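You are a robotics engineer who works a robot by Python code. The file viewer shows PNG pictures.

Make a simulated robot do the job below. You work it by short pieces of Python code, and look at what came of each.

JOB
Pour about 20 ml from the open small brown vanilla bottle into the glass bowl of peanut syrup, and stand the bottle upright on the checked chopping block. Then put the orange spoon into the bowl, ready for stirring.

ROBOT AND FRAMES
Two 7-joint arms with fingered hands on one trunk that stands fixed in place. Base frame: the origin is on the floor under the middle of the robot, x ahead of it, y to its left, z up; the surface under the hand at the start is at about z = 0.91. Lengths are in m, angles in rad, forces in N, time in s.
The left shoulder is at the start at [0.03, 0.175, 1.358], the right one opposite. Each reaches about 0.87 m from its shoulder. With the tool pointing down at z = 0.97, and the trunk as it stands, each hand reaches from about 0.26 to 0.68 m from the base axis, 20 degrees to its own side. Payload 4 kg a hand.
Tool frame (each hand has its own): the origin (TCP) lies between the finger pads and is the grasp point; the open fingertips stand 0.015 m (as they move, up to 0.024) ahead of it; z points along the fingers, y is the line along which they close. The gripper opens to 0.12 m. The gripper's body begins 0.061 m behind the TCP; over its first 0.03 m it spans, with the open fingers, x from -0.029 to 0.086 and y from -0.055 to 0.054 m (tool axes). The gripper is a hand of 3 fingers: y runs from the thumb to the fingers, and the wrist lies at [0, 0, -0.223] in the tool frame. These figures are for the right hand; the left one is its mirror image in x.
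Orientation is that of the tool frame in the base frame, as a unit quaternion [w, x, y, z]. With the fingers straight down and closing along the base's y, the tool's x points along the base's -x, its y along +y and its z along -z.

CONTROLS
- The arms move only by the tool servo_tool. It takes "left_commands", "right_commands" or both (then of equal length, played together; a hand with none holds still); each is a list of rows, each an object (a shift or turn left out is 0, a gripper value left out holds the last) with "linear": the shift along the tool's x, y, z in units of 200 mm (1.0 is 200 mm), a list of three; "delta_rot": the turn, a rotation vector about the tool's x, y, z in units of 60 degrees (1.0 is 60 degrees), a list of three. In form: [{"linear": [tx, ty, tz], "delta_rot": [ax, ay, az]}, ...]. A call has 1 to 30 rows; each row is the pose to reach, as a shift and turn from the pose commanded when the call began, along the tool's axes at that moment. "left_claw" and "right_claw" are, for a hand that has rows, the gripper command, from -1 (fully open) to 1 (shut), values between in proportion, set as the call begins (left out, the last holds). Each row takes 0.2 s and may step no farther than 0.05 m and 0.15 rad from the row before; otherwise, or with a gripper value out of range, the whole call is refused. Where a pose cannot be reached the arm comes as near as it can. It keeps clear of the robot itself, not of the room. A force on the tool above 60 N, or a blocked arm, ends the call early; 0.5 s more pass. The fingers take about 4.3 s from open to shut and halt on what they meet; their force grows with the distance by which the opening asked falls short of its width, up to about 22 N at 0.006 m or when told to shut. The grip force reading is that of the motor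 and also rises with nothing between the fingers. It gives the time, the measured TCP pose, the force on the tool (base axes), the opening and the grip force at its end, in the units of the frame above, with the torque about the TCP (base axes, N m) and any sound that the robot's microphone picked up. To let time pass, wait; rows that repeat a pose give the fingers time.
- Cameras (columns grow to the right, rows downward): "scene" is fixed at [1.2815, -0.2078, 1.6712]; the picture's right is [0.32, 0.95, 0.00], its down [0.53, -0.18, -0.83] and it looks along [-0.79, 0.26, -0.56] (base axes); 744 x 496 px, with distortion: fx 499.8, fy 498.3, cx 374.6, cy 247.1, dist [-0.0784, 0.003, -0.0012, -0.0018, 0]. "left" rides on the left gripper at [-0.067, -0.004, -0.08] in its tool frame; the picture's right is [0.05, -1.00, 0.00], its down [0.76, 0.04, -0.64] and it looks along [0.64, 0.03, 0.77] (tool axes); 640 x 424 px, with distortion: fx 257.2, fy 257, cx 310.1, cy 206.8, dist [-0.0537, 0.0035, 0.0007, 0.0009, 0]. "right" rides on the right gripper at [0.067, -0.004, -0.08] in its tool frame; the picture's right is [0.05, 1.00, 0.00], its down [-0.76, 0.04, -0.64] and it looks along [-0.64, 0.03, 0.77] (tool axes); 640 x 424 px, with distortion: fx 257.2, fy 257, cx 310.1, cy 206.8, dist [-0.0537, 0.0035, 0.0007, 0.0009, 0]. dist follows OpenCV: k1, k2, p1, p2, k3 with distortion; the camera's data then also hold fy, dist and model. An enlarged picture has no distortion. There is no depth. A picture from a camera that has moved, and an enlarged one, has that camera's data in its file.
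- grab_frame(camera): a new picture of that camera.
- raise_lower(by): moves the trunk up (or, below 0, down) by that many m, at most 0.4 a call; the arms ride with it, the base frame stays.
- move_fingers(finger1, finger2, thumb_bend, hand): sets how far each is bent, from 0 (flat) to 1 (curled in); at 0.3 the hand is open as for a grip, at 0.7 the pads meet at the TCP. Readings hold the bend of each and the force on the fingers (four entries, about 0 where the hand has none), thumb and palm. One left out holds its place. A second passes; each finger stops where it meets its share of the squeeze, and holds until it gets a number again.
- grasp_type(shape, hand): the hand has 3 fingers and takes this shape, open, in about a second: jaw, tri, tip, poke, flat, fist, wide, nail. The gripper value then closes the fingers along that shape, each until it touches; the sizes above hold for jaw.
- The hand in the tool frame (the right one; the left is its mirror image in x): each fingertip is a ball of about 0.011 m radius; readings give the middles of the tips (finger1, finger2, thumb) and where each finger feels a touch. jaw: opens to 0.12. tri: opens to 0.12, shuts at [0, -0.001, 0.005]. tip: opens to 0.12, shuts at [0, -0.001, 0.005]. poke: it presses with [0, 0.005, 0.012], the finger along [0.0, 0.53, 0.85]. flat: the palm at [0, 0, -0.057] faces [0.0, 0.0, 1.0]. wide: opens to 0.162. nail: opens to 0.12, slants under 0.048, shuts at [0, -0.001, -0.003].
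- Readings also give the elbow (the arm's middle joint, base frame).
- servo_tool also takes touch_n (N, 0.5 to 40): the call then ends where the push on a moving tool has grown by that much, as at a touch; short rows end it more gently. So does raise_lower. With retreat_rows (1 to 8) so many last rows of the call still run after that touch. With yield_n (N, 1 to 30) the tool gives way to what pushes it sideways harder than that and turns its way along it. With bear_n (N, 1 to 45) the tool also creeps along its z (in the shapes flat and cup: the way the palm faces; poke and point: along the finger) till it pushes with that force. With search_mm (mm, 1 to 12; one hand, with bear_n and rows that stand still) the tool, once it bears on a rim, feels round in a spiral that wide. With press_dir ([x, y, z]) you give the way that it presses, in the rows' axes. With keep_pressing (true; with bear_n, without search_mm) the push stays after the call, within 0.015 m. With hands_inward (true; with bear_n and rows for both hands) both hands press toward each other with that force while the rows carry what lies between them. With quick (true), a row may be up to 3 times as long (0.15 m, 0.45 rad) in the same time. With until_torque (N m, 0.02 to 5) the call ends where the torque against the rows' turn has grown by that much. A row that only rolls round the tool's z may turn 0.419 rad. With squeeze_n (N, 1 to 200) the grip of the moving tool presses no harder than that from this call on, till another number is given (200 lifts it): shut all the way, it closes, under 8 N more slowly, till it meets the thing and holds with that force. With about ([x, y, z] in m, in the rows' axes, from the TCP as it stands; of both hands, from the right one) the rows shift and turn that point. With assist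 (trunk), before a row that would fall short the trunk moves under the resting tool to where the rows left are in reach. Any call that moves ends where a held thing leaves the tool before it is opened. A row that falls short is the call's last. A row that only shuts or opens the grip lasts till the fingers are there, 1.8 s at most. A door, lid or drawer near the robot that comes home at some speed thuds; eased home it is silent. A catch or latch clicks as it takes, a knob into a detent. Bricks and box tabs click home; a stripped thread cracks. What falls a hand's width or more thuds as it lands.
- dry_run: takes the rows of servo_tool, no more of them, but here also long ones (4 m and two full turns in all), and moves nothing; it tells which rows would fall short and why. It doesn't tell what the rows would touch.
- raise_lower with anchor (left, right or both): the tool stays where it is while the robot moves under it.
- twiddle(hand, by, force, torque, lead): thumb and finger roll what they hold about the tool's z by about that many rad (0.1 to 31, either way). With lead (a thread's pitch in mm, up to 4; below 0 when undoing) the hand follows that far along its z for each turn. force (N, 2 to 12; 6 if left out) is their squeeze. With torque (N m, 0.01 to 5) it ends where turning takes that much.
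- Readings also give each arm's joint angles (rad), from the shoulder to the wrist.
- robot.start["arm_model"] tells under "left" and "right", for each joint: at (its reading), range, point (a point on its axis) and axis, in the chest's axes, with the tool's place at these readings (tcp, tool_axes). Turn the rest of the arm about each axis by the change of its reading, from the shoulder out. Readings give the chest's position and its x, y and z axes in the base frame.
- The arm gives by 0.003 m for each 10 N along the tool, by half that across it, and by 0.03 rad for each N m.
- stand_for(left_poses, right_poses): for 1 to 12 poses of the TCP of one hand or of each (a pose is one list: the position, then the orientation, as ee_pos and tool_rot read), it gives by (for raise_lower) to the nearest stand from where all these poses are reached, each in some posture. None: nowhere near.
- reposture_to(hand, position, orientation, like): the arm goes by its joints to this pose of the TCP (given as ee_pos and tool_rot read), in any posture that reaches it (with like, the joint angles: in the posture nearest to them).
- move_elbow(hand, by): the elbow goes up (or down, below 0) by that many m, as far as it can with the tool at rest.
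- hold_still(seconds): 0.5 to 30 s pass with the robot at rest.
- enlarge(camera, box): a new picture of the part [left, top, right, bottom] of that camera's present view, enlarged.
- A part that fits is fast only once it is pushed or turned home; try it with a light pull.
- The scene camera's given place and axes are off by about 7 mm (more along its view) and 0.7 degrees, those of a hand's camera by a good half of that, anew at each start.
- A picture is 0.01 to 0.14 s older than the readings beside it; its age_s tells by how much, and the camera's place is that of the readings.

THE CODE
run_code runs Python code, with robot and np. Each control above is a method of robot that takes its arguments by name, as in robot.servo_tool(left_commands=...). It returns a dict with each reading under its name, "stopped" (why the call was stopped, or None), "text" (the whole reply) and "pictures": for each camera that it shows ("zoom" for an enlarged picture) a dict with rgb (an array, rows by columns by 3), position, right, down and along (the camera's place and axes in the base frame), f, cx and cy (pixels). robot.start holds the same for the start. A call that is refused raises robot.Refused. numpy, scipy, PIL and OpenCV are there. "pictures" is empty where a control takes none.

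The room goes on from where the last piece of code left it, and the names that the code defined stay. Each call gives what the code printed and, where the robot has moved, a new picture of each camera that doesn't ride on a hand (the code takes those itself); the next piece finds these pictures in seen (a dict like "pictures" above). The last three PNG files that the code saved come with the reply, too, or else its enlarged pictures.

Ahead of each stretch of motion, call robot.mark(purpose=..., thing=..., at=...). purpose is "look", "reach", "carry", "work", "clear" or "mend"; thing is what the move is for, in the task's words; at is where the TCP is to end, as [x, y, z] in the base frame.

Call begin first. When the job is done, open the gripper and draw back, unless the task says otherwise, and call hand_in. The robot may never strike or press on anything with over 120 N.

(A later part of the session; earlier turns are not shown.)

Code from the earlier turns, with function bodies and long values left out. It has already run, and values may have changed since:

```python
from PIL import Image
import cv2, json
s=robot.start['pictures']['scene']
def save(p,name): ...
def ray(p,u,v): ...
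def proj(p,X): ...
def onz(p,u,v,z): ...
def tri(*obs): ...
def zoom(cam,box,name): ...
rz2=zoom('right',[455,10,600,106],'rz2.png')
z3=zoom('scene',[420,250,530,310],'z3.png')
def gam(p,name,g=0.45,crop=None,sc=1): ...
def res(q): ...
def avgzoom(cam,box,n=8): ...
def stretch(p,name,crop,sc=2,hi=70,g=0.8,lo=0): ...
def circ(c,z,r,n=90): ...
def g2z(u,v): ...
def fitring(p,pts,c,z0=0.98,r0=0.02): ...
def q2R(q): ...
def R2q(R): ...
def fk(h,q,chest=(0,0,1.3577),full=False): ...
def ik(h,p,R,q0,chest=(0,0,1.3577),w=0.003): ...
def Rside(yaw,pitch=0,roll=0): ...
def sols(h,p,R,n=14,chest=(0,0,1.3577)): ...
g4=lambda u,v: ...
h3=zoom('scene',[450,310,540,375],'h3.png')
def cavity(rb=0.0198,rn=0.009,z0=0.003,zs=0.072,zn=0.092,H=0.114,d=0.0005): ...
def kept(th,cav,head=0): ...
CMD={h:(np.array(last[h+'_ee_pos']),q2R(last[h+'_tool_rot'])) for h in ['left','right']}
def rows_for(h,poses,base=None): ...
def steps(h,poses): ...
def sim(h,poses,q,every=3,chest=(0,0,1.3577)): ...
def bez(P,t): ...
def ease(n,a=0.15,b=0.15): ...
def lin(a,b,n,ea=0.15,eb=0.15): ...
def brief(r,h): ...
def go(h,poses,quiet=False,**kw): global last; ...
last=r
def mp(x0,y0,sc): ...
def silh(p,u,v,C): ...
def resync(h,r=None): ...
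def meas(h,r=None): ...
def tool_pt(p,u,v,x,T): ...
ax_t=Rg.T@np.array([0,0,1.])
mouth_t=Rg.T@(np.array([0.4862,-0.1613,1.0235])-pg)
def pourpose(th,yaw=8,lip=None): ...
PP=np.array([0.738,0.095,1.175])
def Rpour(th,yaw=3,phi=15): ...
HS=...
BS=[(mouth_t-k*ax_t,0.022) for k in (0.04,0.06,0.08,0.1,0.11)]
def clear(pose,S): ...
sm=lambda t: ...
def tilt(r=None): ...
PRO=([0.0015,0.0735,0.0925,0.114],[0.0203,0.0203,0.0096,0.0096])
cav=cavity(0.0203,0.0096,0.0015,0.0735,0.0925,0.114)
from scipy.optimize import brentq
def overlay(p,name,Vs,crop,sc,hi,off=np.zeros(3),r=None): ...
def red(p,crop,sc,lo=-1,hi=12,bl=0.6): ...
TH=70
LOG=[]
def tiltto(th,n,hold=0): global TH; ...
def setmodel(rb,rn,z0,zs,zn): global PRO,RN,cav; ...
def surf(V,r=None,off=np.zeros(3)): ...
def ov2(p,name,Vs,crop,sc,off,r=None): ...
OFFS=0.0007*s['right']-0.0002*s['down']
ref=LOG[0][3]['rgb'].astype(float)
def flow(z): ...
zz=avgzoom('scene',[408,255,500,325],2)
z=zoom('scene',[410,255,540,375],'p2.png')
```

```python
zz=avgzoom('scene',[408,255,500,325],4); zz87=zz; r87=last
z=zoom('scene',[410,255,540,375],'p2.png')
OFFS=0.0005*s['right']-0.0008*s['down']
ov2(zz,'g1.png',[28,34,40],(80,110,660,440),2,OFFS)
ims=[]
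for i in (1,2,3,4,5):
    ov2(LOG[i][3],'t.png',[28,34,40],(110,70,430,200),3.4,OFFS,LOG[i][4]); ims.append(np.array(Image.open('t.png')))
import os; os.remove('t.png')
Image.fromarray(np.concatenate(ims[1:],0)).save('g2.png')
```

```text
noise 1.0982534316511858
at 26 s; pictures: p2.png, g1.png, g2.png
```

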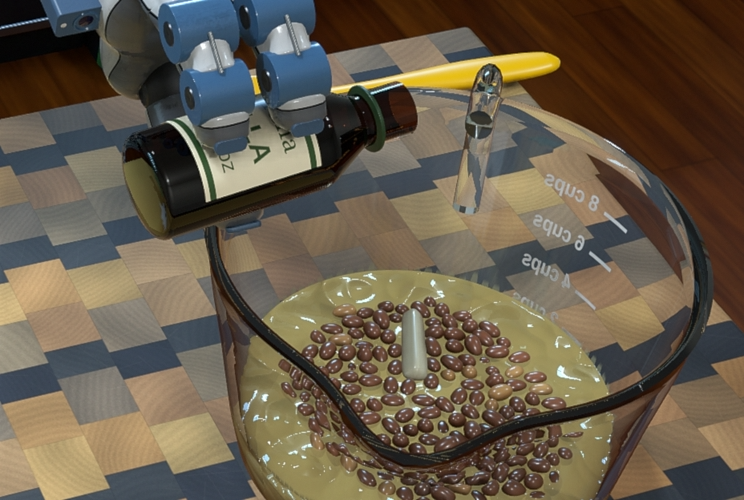

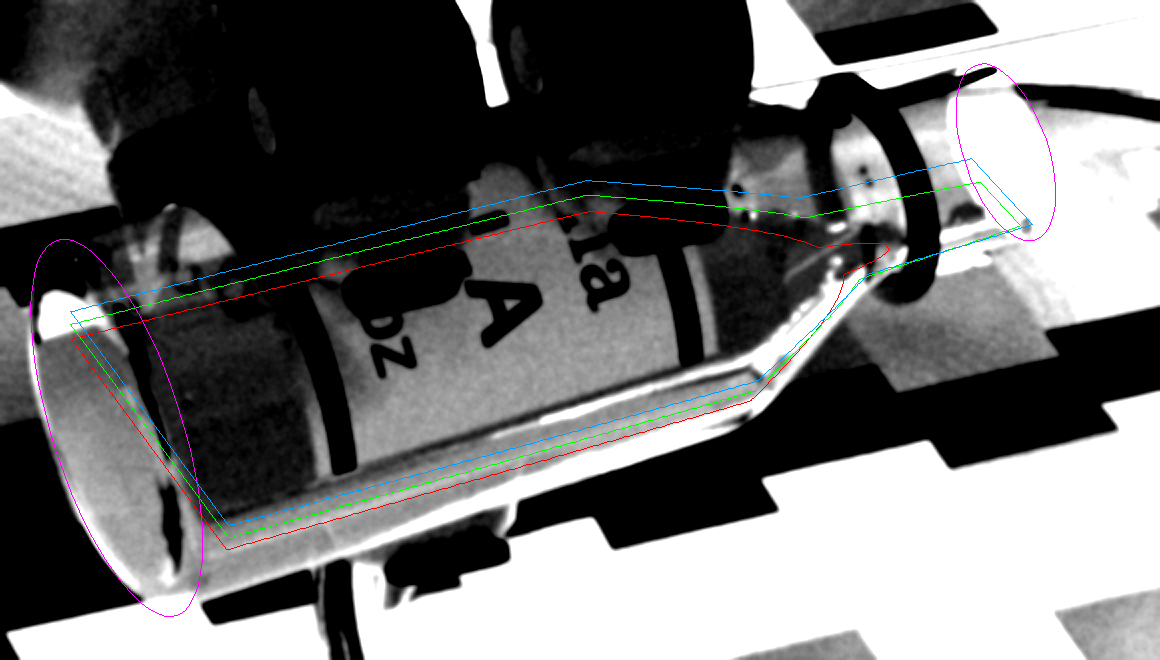

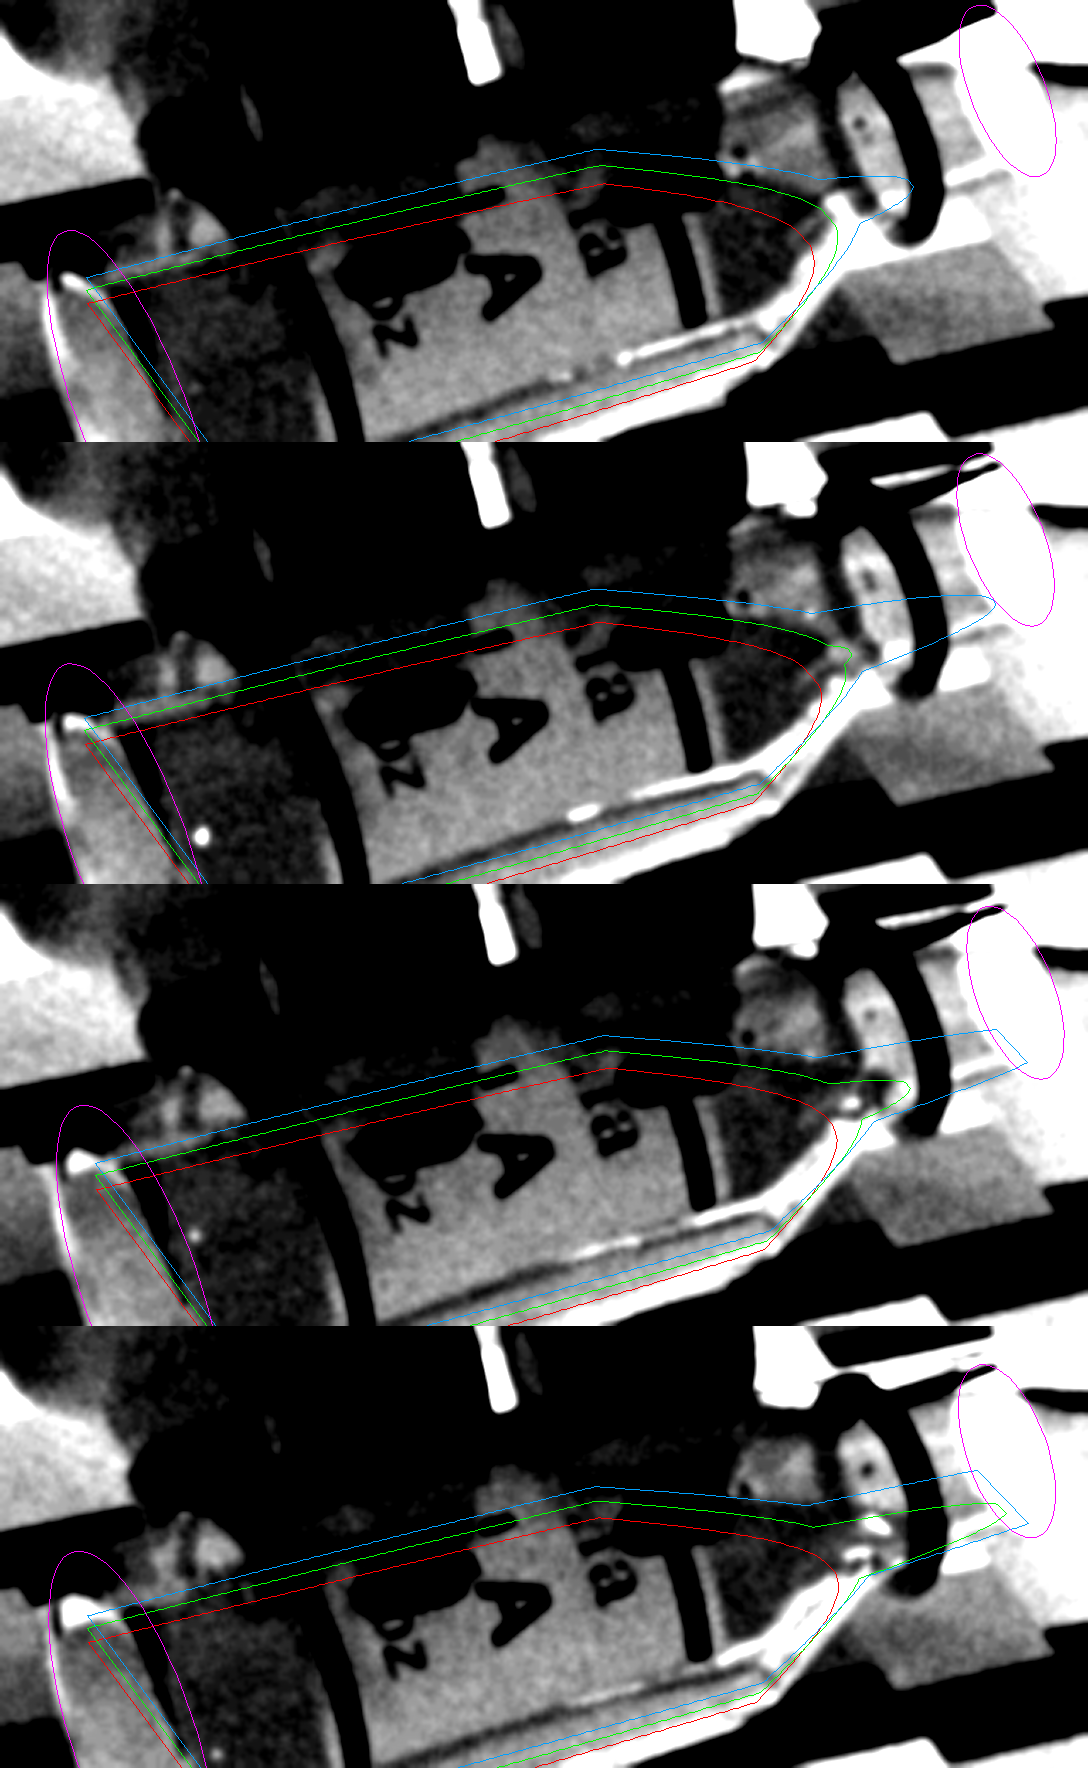

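```python
z=tiltto(91.0,12); save(z,'p1.png')
r=robot.hold_still(seconds=2.0); last=r; print(tilt(r),r['right_force'])
z=zoom('scene',[410,255,540,375],'p2.png')
zz=avgzoom('scene',[408,255,500,325],3)
ov2(zz,'g1.png',[14,17,20,23],(80,130,660,440),2,OFFS)
```

```text
28.7 91.0 91.03 [0.7385, 0.0931, 1.1772] [0.2, 0.1, -0.2] []
91.02854599675149 [0.8, -0.2, -0.1]
noise 1.9144851798688634
at 31 s; pictures: scene, p1.png, p2.png, g1.png
```

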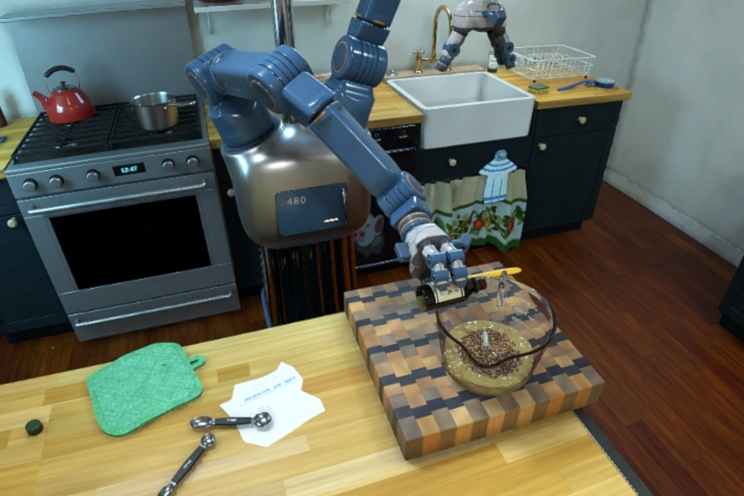

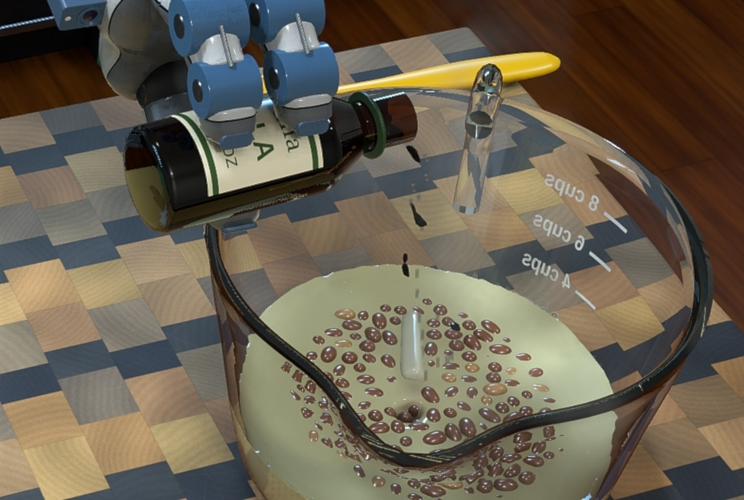

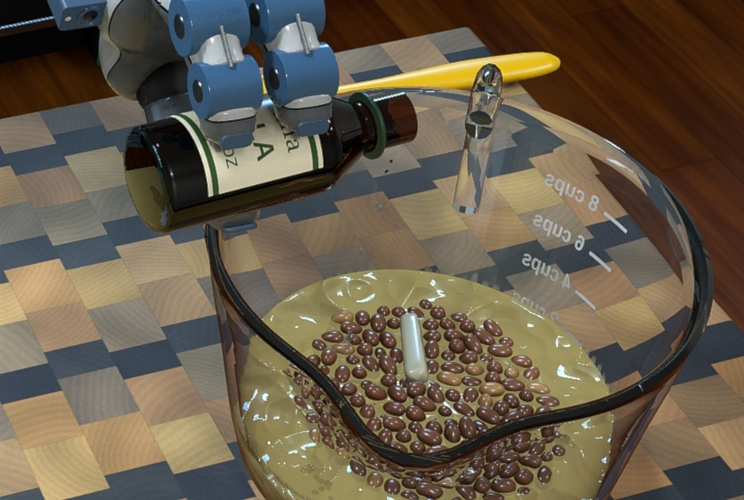

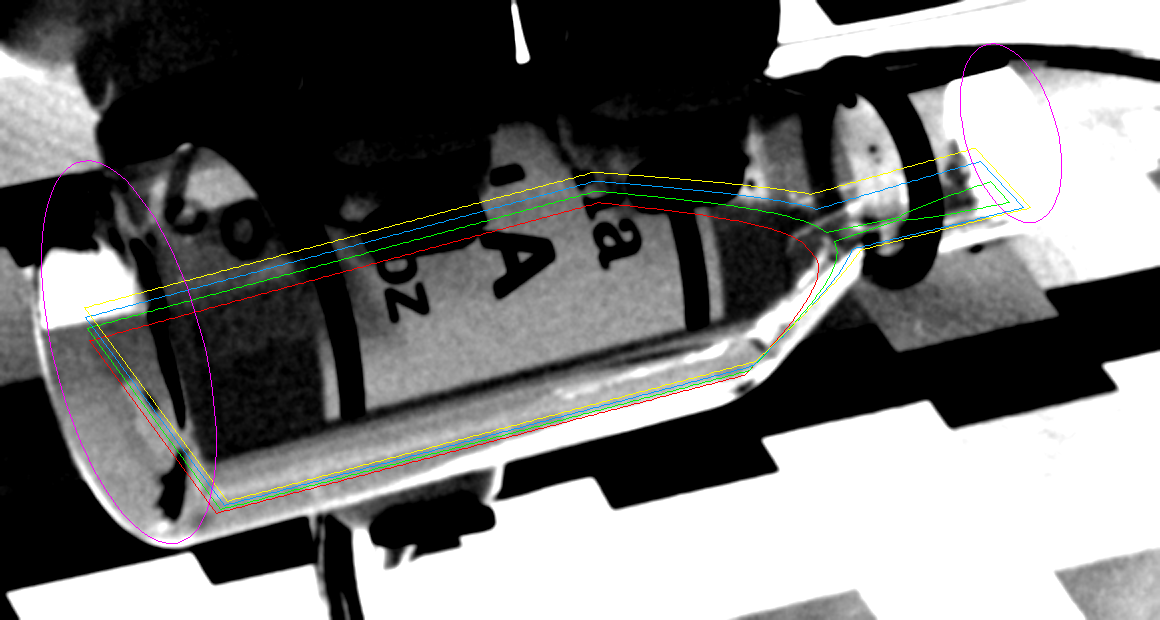

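```python
zz=avgzoom('scene',[408,255,500,325],10); zz91=zz; r91=last
OFF2=0.0000*s['right']-0.0006*s['down']
ov2(zz,'g1.png',[14,17,20,23],(80,130,660,440),2,OFF2)
stretch(zz,'g2.png',(80,130,660,440),2,70,0.7)
r6z=avgzoom('right',[225,0,400,310],8); stretch(r6z,'g3.png',(190,0,450,422),2.6,60,0.7)
```

```text
noise 1.100159058737362
noise 8.587569330119894
at 33 s; pictures: g1.png, g2.png, g3.png
```

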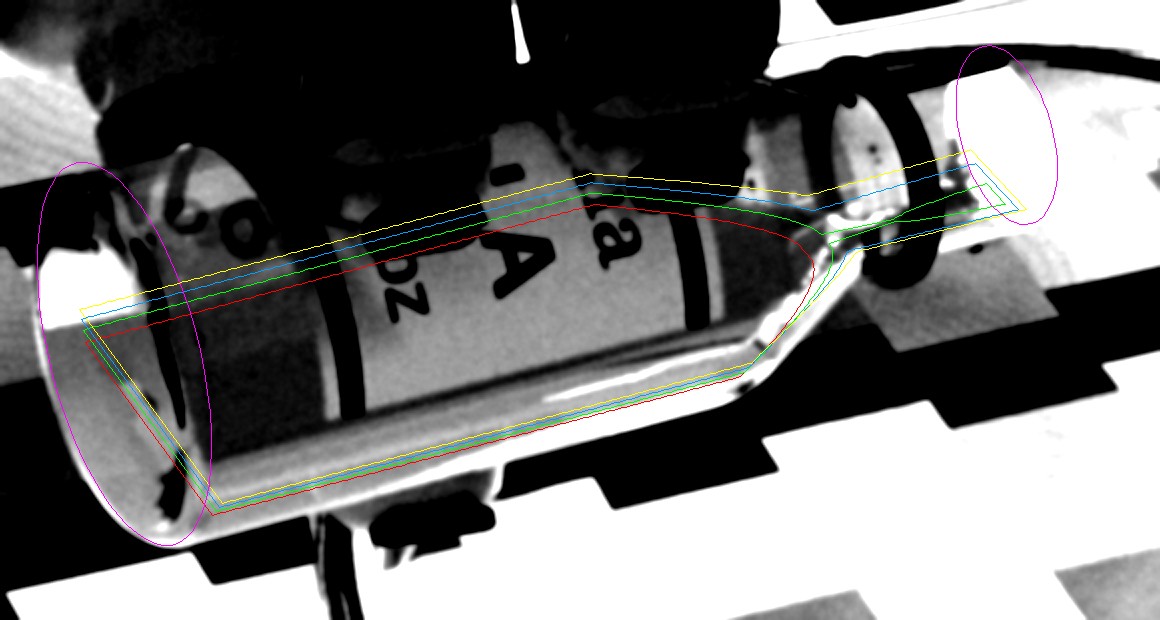

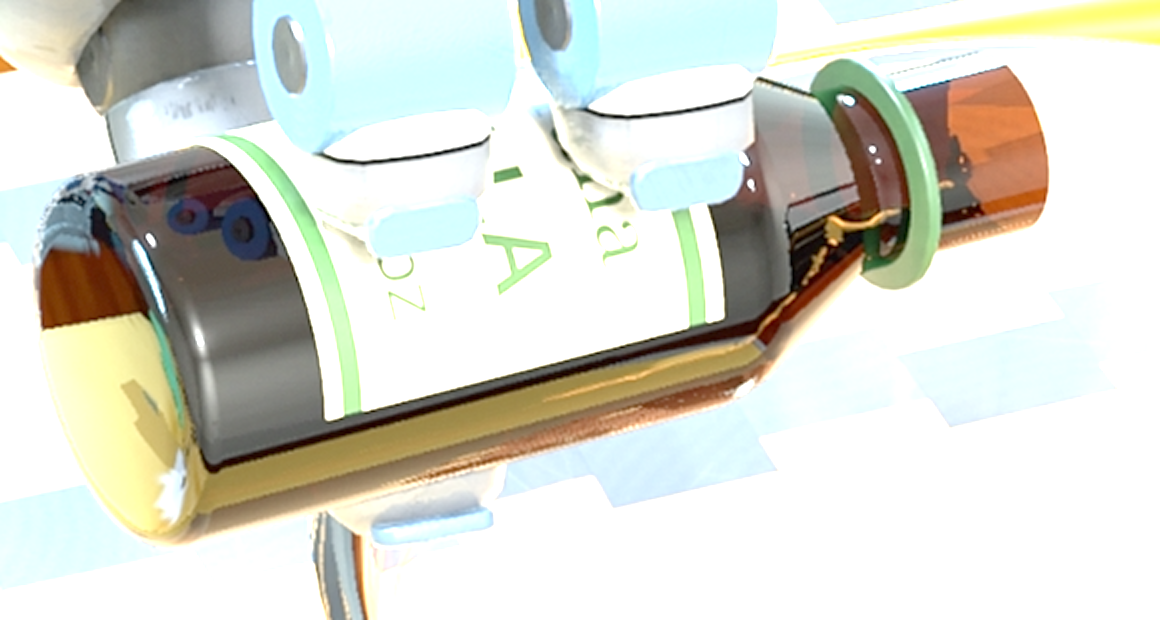

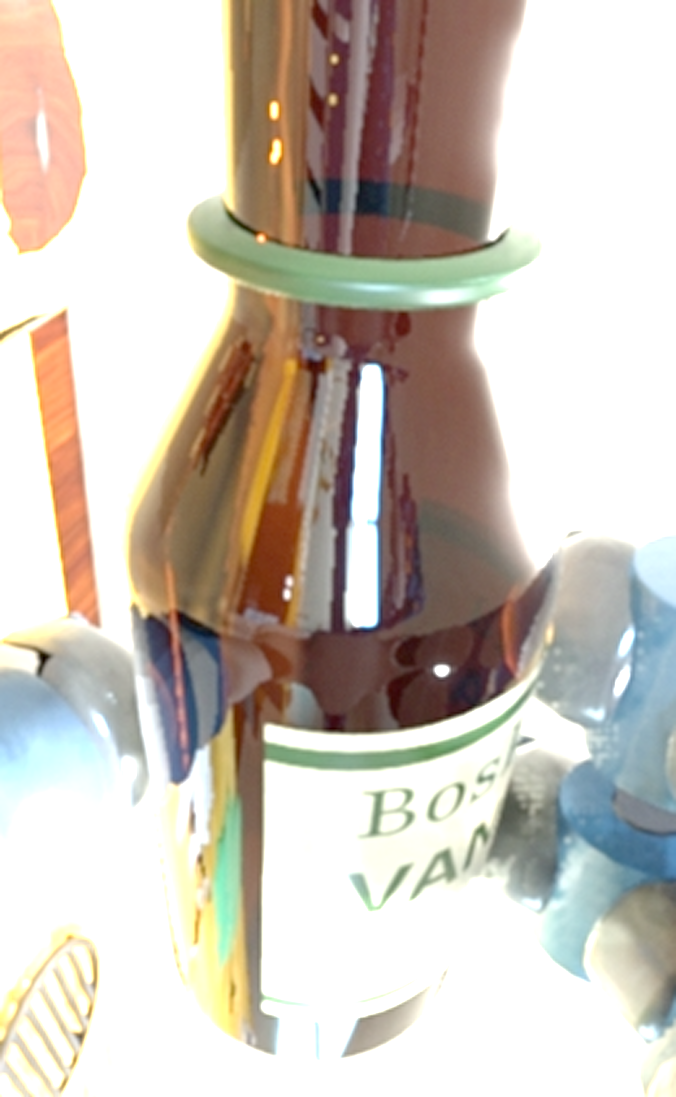

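```python
PL=np.array([0.548,0.072,1.027]); N=24
us=(np.arange(N)+1)/N
ths=91.5*(1-np.interp(us,np.r_[0,(np.arange(15)+1)/N],np.r_[0,ease(15,0.12,0.3)]))
ts=np.r_[0,0,ease(N-2,0.4,0.3)]
back=[(bez([PP,[0.69,0.085,1.20],[0.548,0.072,1.16],PL],t),Rpour(th,3+2*t)) for t,th in zip(ts,ths)]
st=steps('right',back); print(st,min(clear(p,HS+BS) for p in back))
d=robot.dry_run(right_commands=rows_for('right',back+[(PL-[0,0,0.02],back[-1][1])]))['text']; print(d)
assert st[1]<0.149 and d.startswith('every row')
z=tiltto(91.5,2,hold=7); save(z,'p1.png')
robot.mark(purpose='carry',thing='vanilla bottle',at=[0.548,0.072,1.015])
r=go('right',back)
R7=robot.grab_frame(camera='right')['pictures']['right']; save(R7,'R7.png')
r7z=avgzoom('right',[225,20,400,310],6); stretch(r7z,'g1.png',(170,0,470,422),2.6,120,0.55)
```

```text
(np.float64(0.02192791947545412), 0.13434572542601594) 0.012298694441696258
every row is in reach
right fingertips at the last pose, as now bent (base frame): [[0.563, 0.044, 1.022], [0.561, 0.043, 0.992], [0.54, 0.098, 1.008]]
35.2 91.5 91.47 [0.7381, 0.0936, 1.1772] [-0.3, 0.0, -2.1] []
t 40.5 stopped None
  ee_pos [0.5477, 0.0701, 1.0288]
  tool_rot [-0.119, 0.726, 0.128, 0.665]
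  force [0.3, -0.3, -1.4]
  wrist_torque [-0.01, 0.01, 0.01]
  opening 0.0373
  grasp_force 14.6
  bend [0.58, 0.58, 0.58]
  finger forces [7.4, 6.9, 0.0, 0.0, 14.2, 0.0]
  fingertips [[0.015, 0.0296, 0.0055], [-0.0148, 0.0289, 0.0044], [0.0006, -0.0295, 0.0033]]
  joint angles [0.349, 1.707, 0.463, 1.737, -0.525, -1.36, 0.674]
  chest [0.0009, 0.0006, 1.358]
  err 0.0026 0.0034
noise 2.2619983540047914
at 40 s; pictures: scene, p1.png, R7.png, g1.png
```

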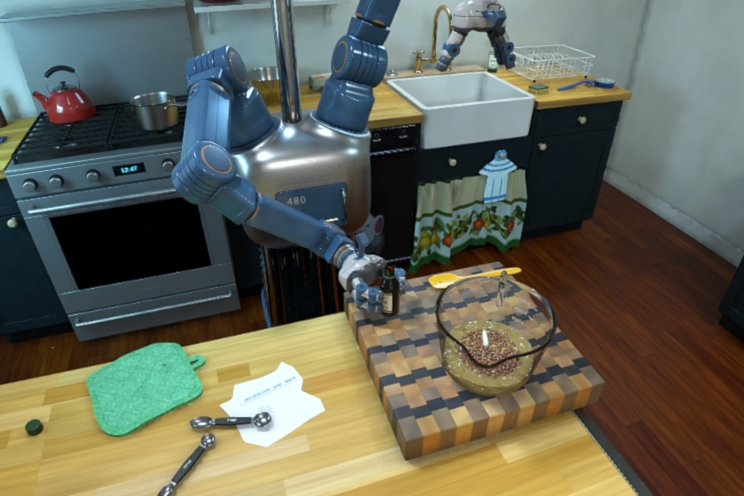

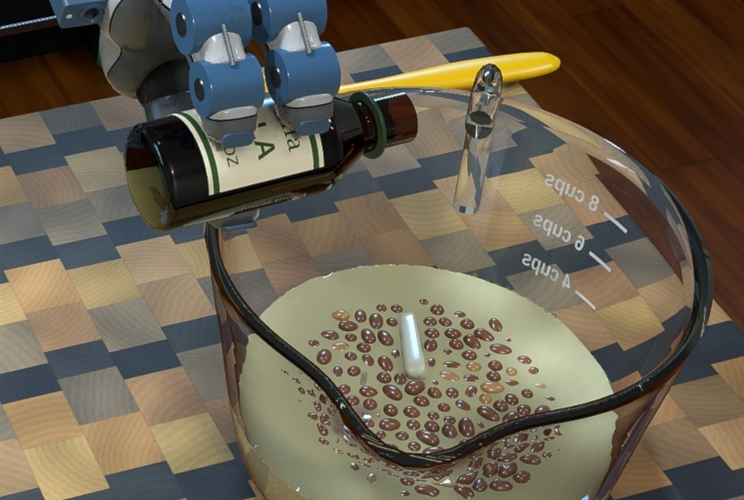

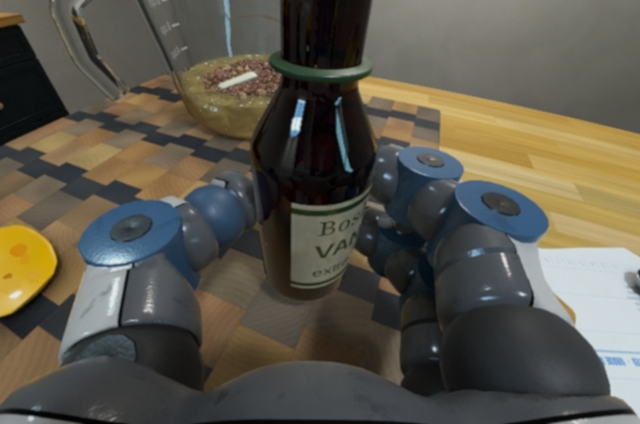

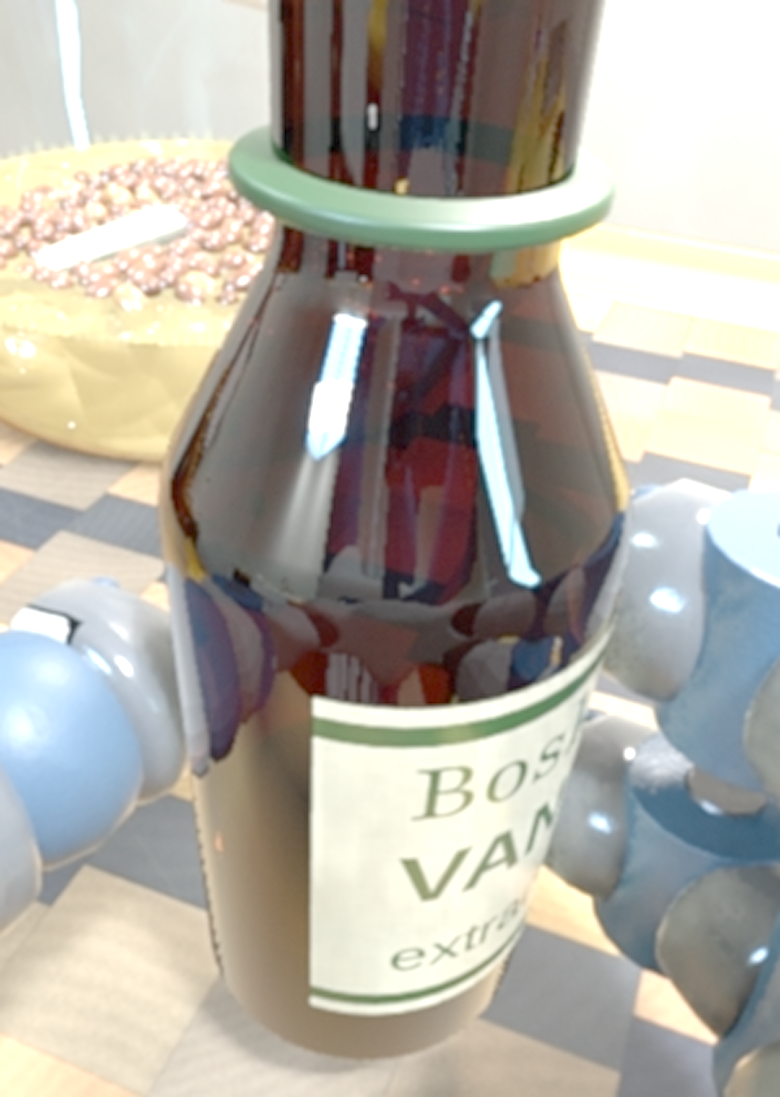

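```python
r7z=avgzoom('right',[240,170,380,310],25)
s7z=avgzoom('scene',[355,258,425,323],40)
p,R=meas('right'); a=R@ax_t; base=p+R@mouth_t-0.114*a; print(base,a)
def hp(p,crop,sc,k=150,s2=4):
    a=p['f32'][crop[1]:crop[3],crop[0]:crop[2]]; d=a[...,0]-a[...,1]
    d=cv2.GaussianBlur(d,(0,0),0.9)-cv2.GaussianBlur(d,(0,0),s2)
    return np.clip(128+cv2.resize(d,None,fx=sc,fy=sc,interpolation=cv2.INTER_CUBIC)*k,0,255).astype(np.uint8)
def lev(p,crop,sc,name,base,k=150):
    raw=cv2.cvtColor(hp(p,crop,sc,k),cv2.COLOR_GRAY2RGB); im=raw.copy()
    for z,c in [(0.018,(255,0,0)),(0.0225,(0,255,0)),(0.027,(0,160,255))]:
        q=(proj(p,circ(base,base[2]+z,0.0198))-crop[:2]+.5)*sc; cv2.polylines(im,[q.astype(np.int32)],True,c,1)
    q=(proj(p,circ(base,base[2]+0.0648,0.0215))-crop[:2]+.5)*sc; cv2.polylines(im,[q.astype(np.int32)],True,(255,0,255),1)
    Image.fromarray(np.concatenate([raw,im],1)).save(name)
lev(r7z,(150,40,450,422),2.4,'g1.png',base,100)
lev(s7z,(260,160,490,460),3.2,'g2.png',base)
stretch(s7z,'g3.png',(260,20,490,460),2.4,90,0.7)
```

```text
noise 1.62299826648126
noise 1.10014880500065
[0.5486 0.0706 0.9836] [ 0.0008 -0.0024  1.    ]
at 40 s; pictures: g1.png, g2.png, g3.png
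```

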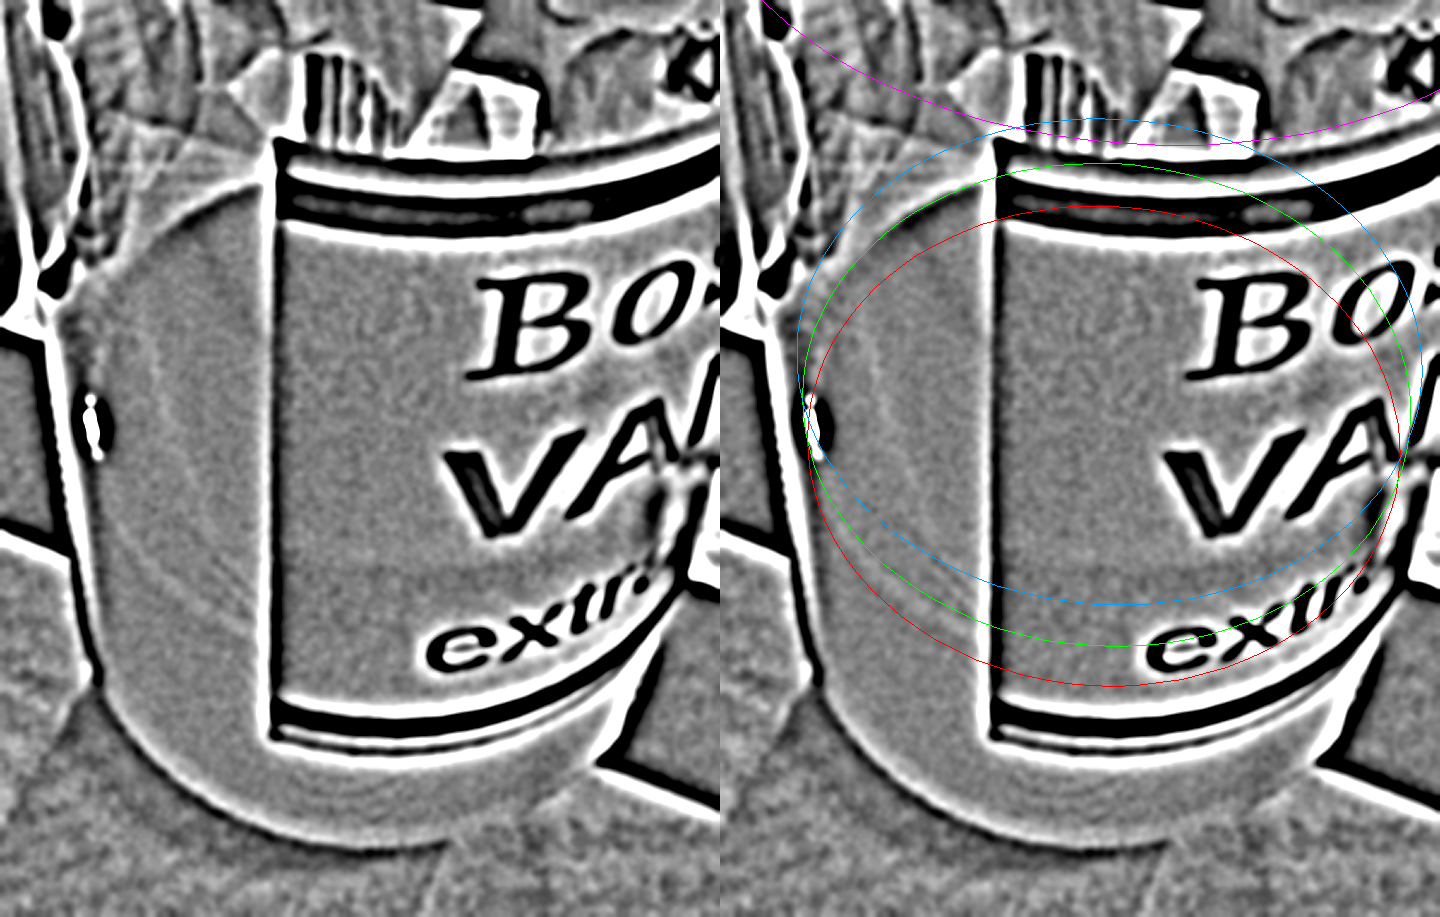

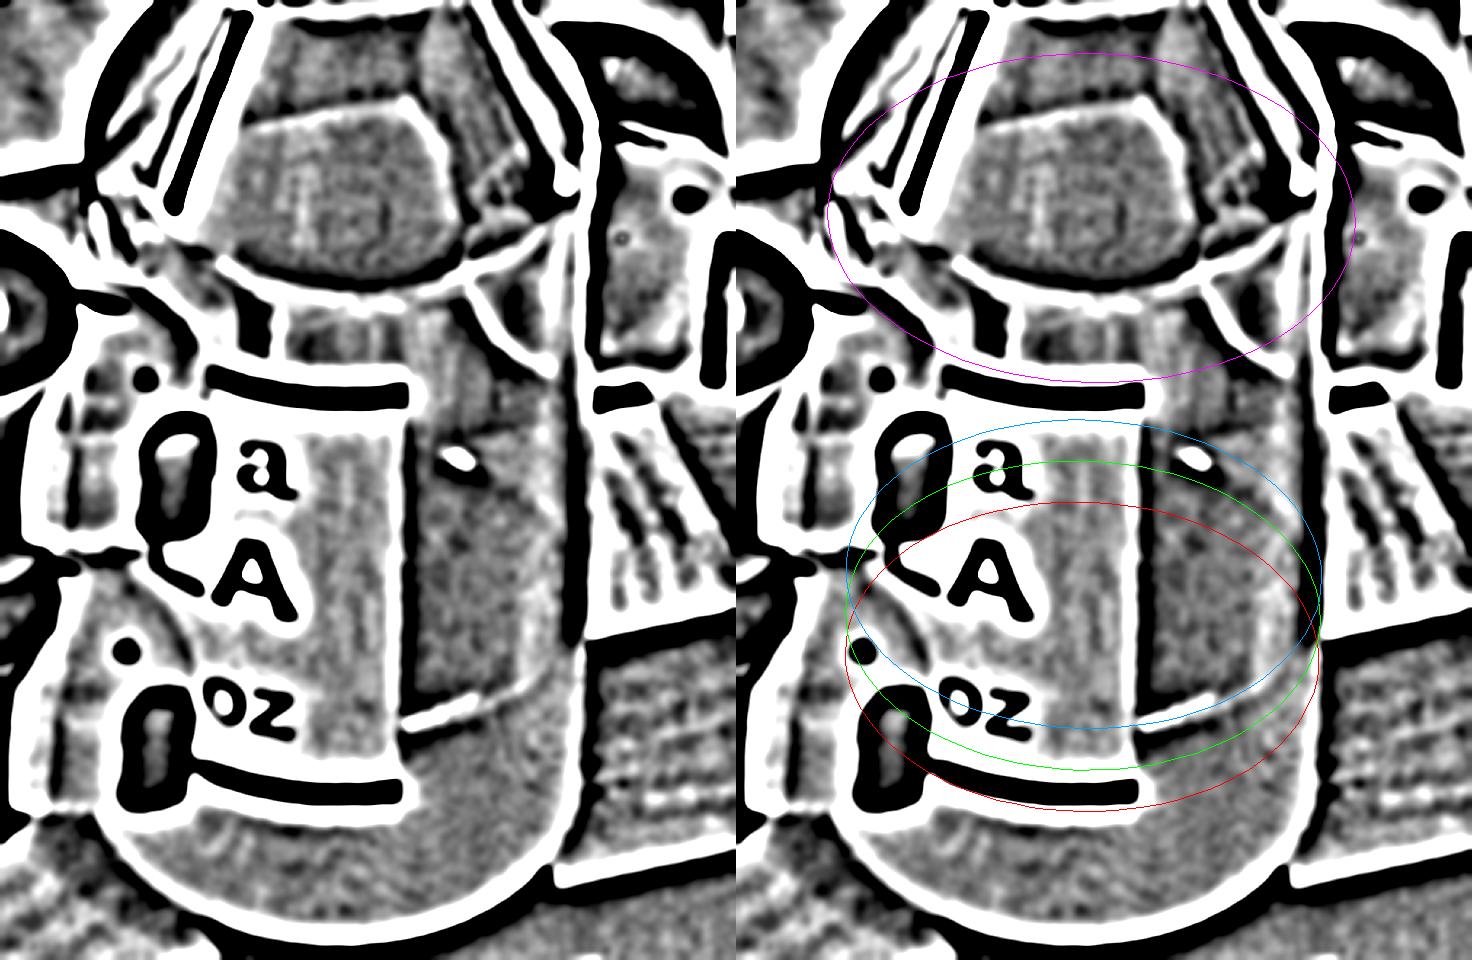

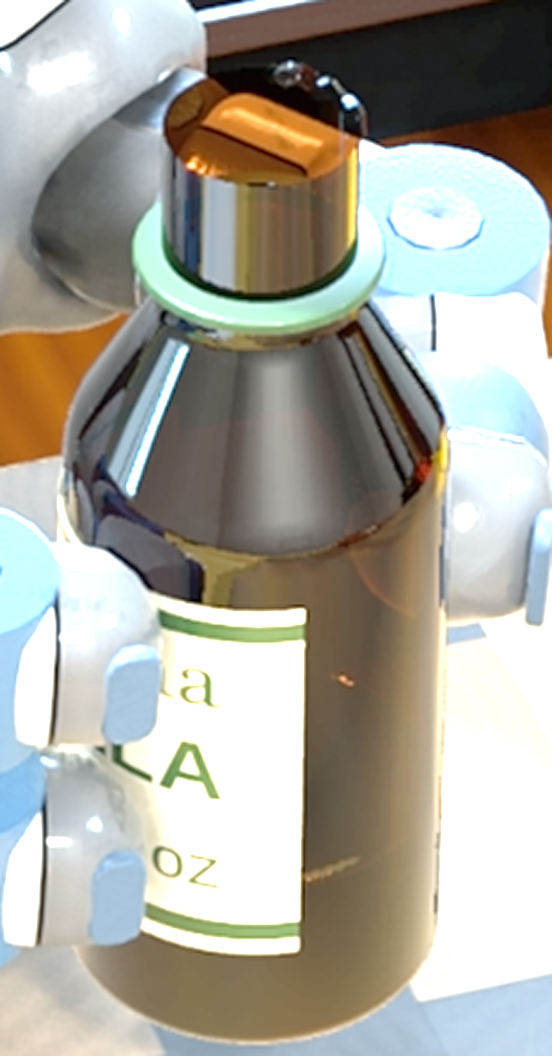

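```python
Rl=CMD['right'][1]
r=go('right',[(PL-[0,0,d],Rl) for d in (0.005,0.009,0.012,0.014,0.016,0.018,0.020)],touch_n=3)
print(r['text'].split('\n')[0])
R8=robot.grab_frame(camera='right')['pictures']['right']; save(R8,'R8.png')
z8=zoom('scene',[340,245,440,330],'z8.png')
```

```text
t 42.3 stopped stopped in row 7 (right hand): the force on the tool changed by as much as was asked; the commanded pose now lies on the row's line, as far along as the tool got
  ee_pos [0.5481, 0.07, 1.0136]
  tool_rot [-0.119, 0.726, 0.128, 0.665]
  force [-0.2, 0.6, 1.7]
  wrist_torque [0.0, 0.02, 0.01]
  opening 0.0378
  grasp_force 14.4
  bend [0.58, 0.58, 0.58]
  finger forces [7.1, 7.4, 0.1, 0.1, 14.5, 0.1]
  fingertips [[0.0163, 0.0293, 0.0056], [-0.0148, 0.0289, 0.0044], [0.0006, -0.0295, 0.0033]]
  joint angles [0.347, 1.742, 0.449, 1.688, -0.546, -1.349, 0.696]
  chest [0.0005, 0.0005, 1.358]
  err 0.0069 0.0034
time_s: 42.3
at 42 s; pictures: scene, R8.png, z8.png
```

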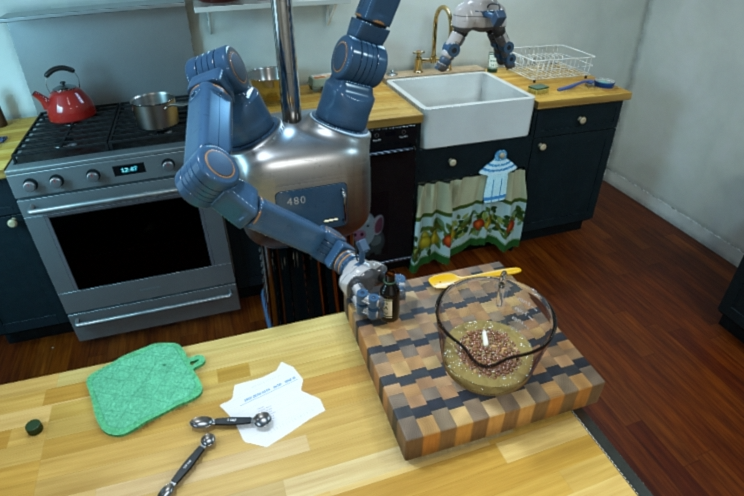

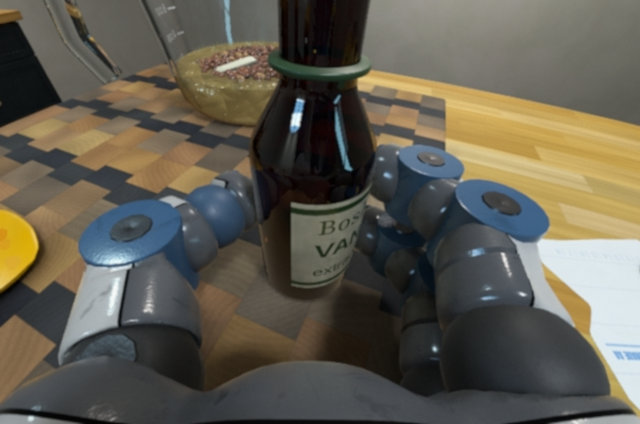

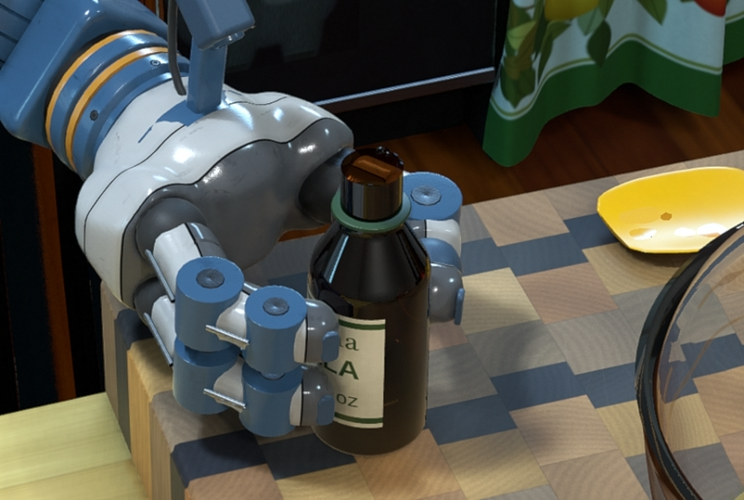

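```python
def edge_lines(p,pts,z0=0.98):
    out=[]
    for u,v in pts:
        o,d=ray(p,u,v); c=np.array([0.497,z0]); t=((c-o[[0,2]])@d[[0,2]])/(d[[0,2]]@d[[0,2]]); X=o+t*d
        n=np.array([-d[2],d[0]]); n/=np.linalg.norm(n); out.append((X[1],n@(X[[0,2]]-c),*n))
    return np.array(out)
A1=edge_lines(rz2,[(270,225),(300,233),(340,238),(400,241),(450,246),(500,257),(525,266)])
A2=edge_lines(rz2,[(250,259),(290,263),(330,271),(380,286),(430,296),(480,301),(510,298),(526,288)])
B1=edge_lines(z3,[(260,221),(290,224),(340,216),(400,205),(460,193),(520,180),(580,171),(640,165),(670,170)])
B2=edge_lines(z3,[(272,247),(300,238),(530,225),(600,215),(650,205),(675,196)])
for y in (0.28,0.30,0.32,0.34,0.36,0.38,0.40,0.41):
    f=lambda E:np.interp(y,E[:,0],E[:,1])
    n1,n2=A1[0,2:],B1[0,2:]; c=np.linalg.solve([n1,n2],[(f(A1)+f(A2))/2,(f(B1)+f(B2))/2])+[0.497,0.98]
    w=np.linalg.solve([n1**2,n2**2],[(f(A1)-f(A2))**2,(f(B1)-f(B2))**2])
    print(y,c,np.sqrt(np.abs(w)))
print([onz(rz2,u,v,0.985).round(3) for u,v in [(97,250),(112,195),(135,173),(200,170),(250,185),(260,220),(230,265),(190,284),(125,279)]])
z9=zoom('scene',[425,255,530,300],'z9.png')
r8z=zoom('right',[30,0,270,150],'r8z.png')
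```

```text
0.28 [0.4929 0.9838] [0.0139 0.009 ]
0.3 [0.4947 0.9829] [0.0129 0.0028]
0.32 [0.4963 0.9821] [0.0148 0.0056]
0.34 [0.498  0.9816] [0.0186 0.0071]
0.36 [0.4995 0.9811] [0.0205 0.0114]
0.38 [0.5011 0.9808] [0.0202 0.0122]
0.4 [0.5026 0.9804] [0.0175 0.0122]
0.41 [0.503  0.9796] [0.014  0.0096]
[array([0.5  , 0.194, 0.985]), array([0.477, 0.19 , 0.985]), array([0.468, 0.196, 0.985]), array([0.466, 0.225, 0.985]), array([0.47 , 0.252, 0.985]), array([0.483, 0.264, 0.985]), array([0.502, 0.261, 0.985]), array([0.511, 0.246, 0.985]), array([0.511, 0.213, 0.985])]
at 42 s; pictures: z9.png, r8z.png
```

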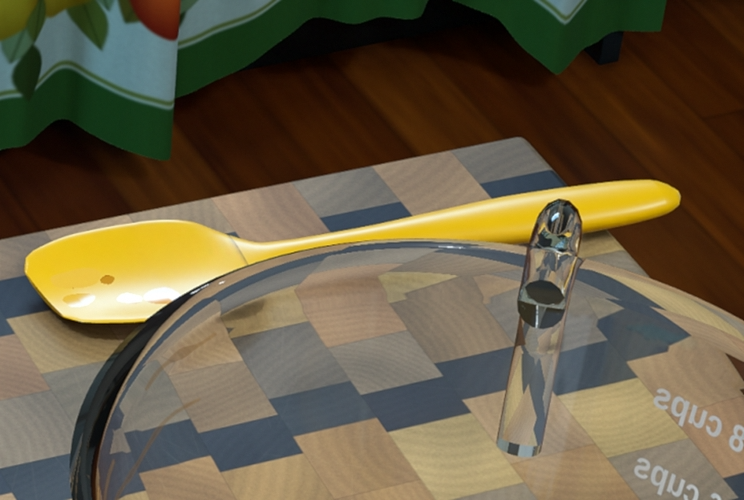

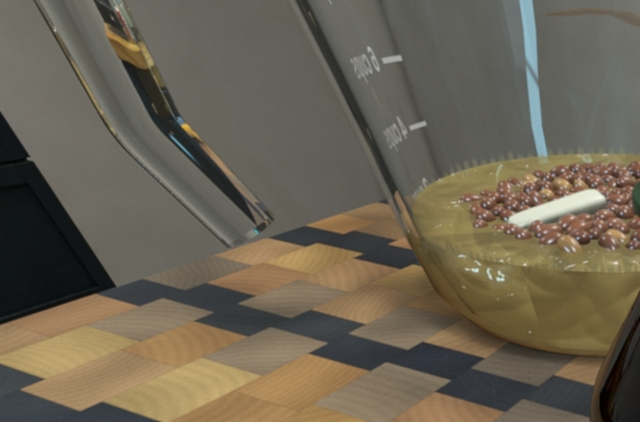

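```python
p0=CMD['right'][0]; CMD['right']=(p0,Rl)
PR=np.array([0.415,-0.03,1.09])
ret=[(bez([p0,p0-0.085*Rl[:,2]+[0,0,0.003],p0-0.125*Rl[:,2]+[0,-0.01,0.02],PR],t),Rl) for t in ease(9,0.25,0.3)]
d=robot.dry_run(right_commands=rows_for('right',ret))['text']; print(d); assert d.startswith('every row')
robot.mark(purpose='clear',thing='vanilla bottle',at=PR.tolist())
r=go('right',[(p0,Rl)],right_claw=-0.3)
assert r['right_opening']>0.06
r=go('right',ret,right_claw=-1)
R9=robot.grab_frame(camera='right')['pictures']['right']; save(R9,'R9.png')
z8=zoom('scene',[340,245,440,330],'z8.png')
```

```text
every row is in reach
right fingertips at the last pose, as now bent (base frame): [[0.43, -0.056, 1.105], [0.428, -0.056, 1.074], [0.407, -0.002, 1.089]]
t 43.9 stopped None
  ee_pos [0.5473, 0.0701, 1.0127]
  tool_rot [-0.119, 0.727, 0.128, 0.664]
  force [0.0, 0.5, -0.9]
  wrist_torque [0.03, -0.06, -0.04]
  opening 0.0766
  grasp_force 0.1
  bend [0.44, 0.44, 0.45]
  finger forces [0.1, 0.0, 0.1, 0.0, 0.1, 0.0]
  fingertips [[0.0155, 0.0498, 0.0043], [-0.0153, 0.0488, 0.0052], [0.0003, -0.0502, 0.0031]]
  joint angles [0.349, 1.74, 0.447, 1.691, -0.546, -1.351, 0.695]
  chest [0.0008, 0.0006, 1.358]
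  err 0.0012 0.0047
t 46.2 stopped None
  ee_pos [0.4144, -0.0317, 1.0886]
  tool_rot [-0.119, 0.727, 0.128, 0.664]
  force [-0.2, -0.1, 0.1]
  wrist_torque [0.03, 0.0, -0.01]
  opening 0.119
  grasp_force 0.0
  bend [0.3, 0.3, 0.3]
  finger forces [0.0, 0.1, 0.0, 0.0, 0.0, 0.0]
  fingertips [[0.0147, 0.0714, 0.0046], [-0.0151, 0.0696, 0.0052], [0.0003, -0.071, 0.0038]]
  joint angles [0.564, 1.499, 0.271, 2.353, -0.719, -1.698, 0.562]
  chest [0.0007, 0.0005, 1.358]
  err 0.0023 0.0047
at 46 s; pictures: scene, R9.png, z8.png
```

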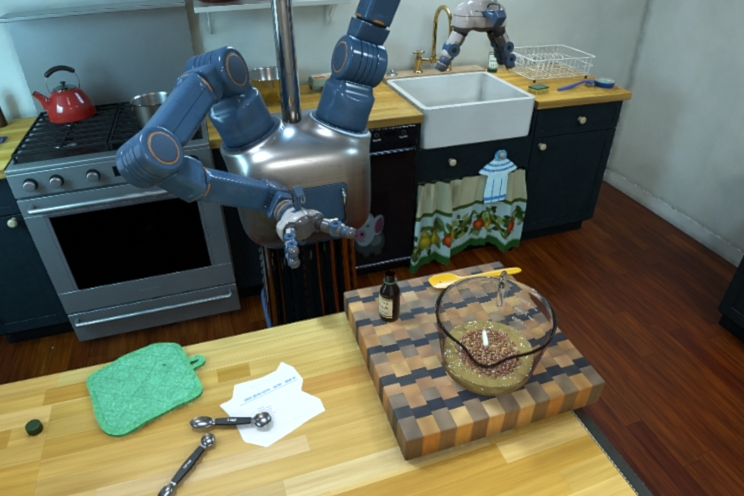

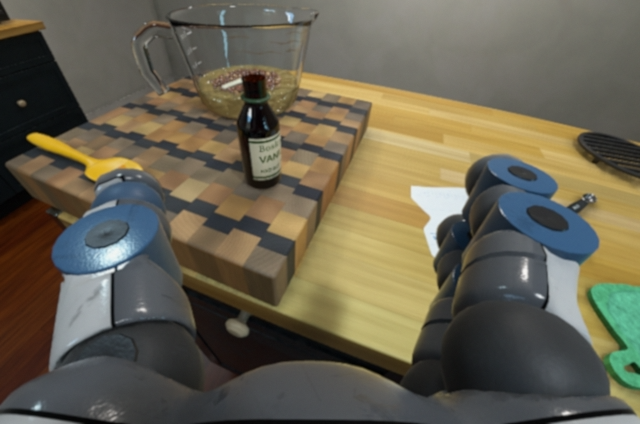

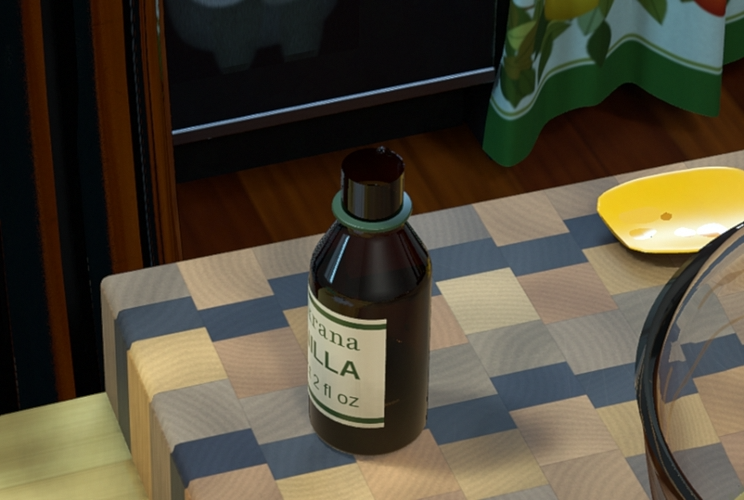

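```python
h4=avgzoom('scene',[450,310,540,375],3)
def edge(p,u,v0):
    a=p.get('f32',p['rgb'].astype(float)); col=(a[v0-12:v0+12,u-3:u+4,1]-a[v0-12:v0+12,u-3:u+4,2]).mean(1)
    g=np.gradient(cv2.GaussianBlur(col[:,None],(0,0),0.8)[:,0]); i=int(np.argmax(g[1:-1]))+1
    return v0-12+i+0.5*(g[i-1]-g[i+1])/(g[i-1]-2*g[i]+g[i+1])
print([(u,round(edge(h3,u,v)-edge(h4,u,v),2)) for u,v in [(60,140),(100,112),(140,93),(180,82),(220,76),(260,75),(340,80),(380,88),(420,101),(460,118),(580,198)]])
X=onz(h3,260,75,1.012); print(proj(h3,[X,X+[-0.00017,0.0001,0.001]]))
r9a=zoom('right',[15,110,165,200],'r9a.png'); r9b=zoom('right',[125,0,335,130],'r9b.png')
Image.fromarray(np.concatenate([h3['rgb'][:260],h4['rgb'][:260]],0)).save('g1.png')
```

```text
noise 1.098541225189374
[(60, np.float64(-2.8)), (100, np.float64(-3.43)), (140, np.float64(-3.48)), (180, np.float64(-3.52)), (220, np.float64(-3.35)), (260, np.float64(-3.66)), (340, np.float64(-3.26)), (380, np.float64(-3.24)), (420, np.float64(-3.32)), (460, np.float64(-2.91)), (580, np.float64(-4.21))]
[[259.9617  74.9184]
 [260.4429  71.545 ]]
at 46 s; pictures: r9a.png, r9b.png, g1.png
```

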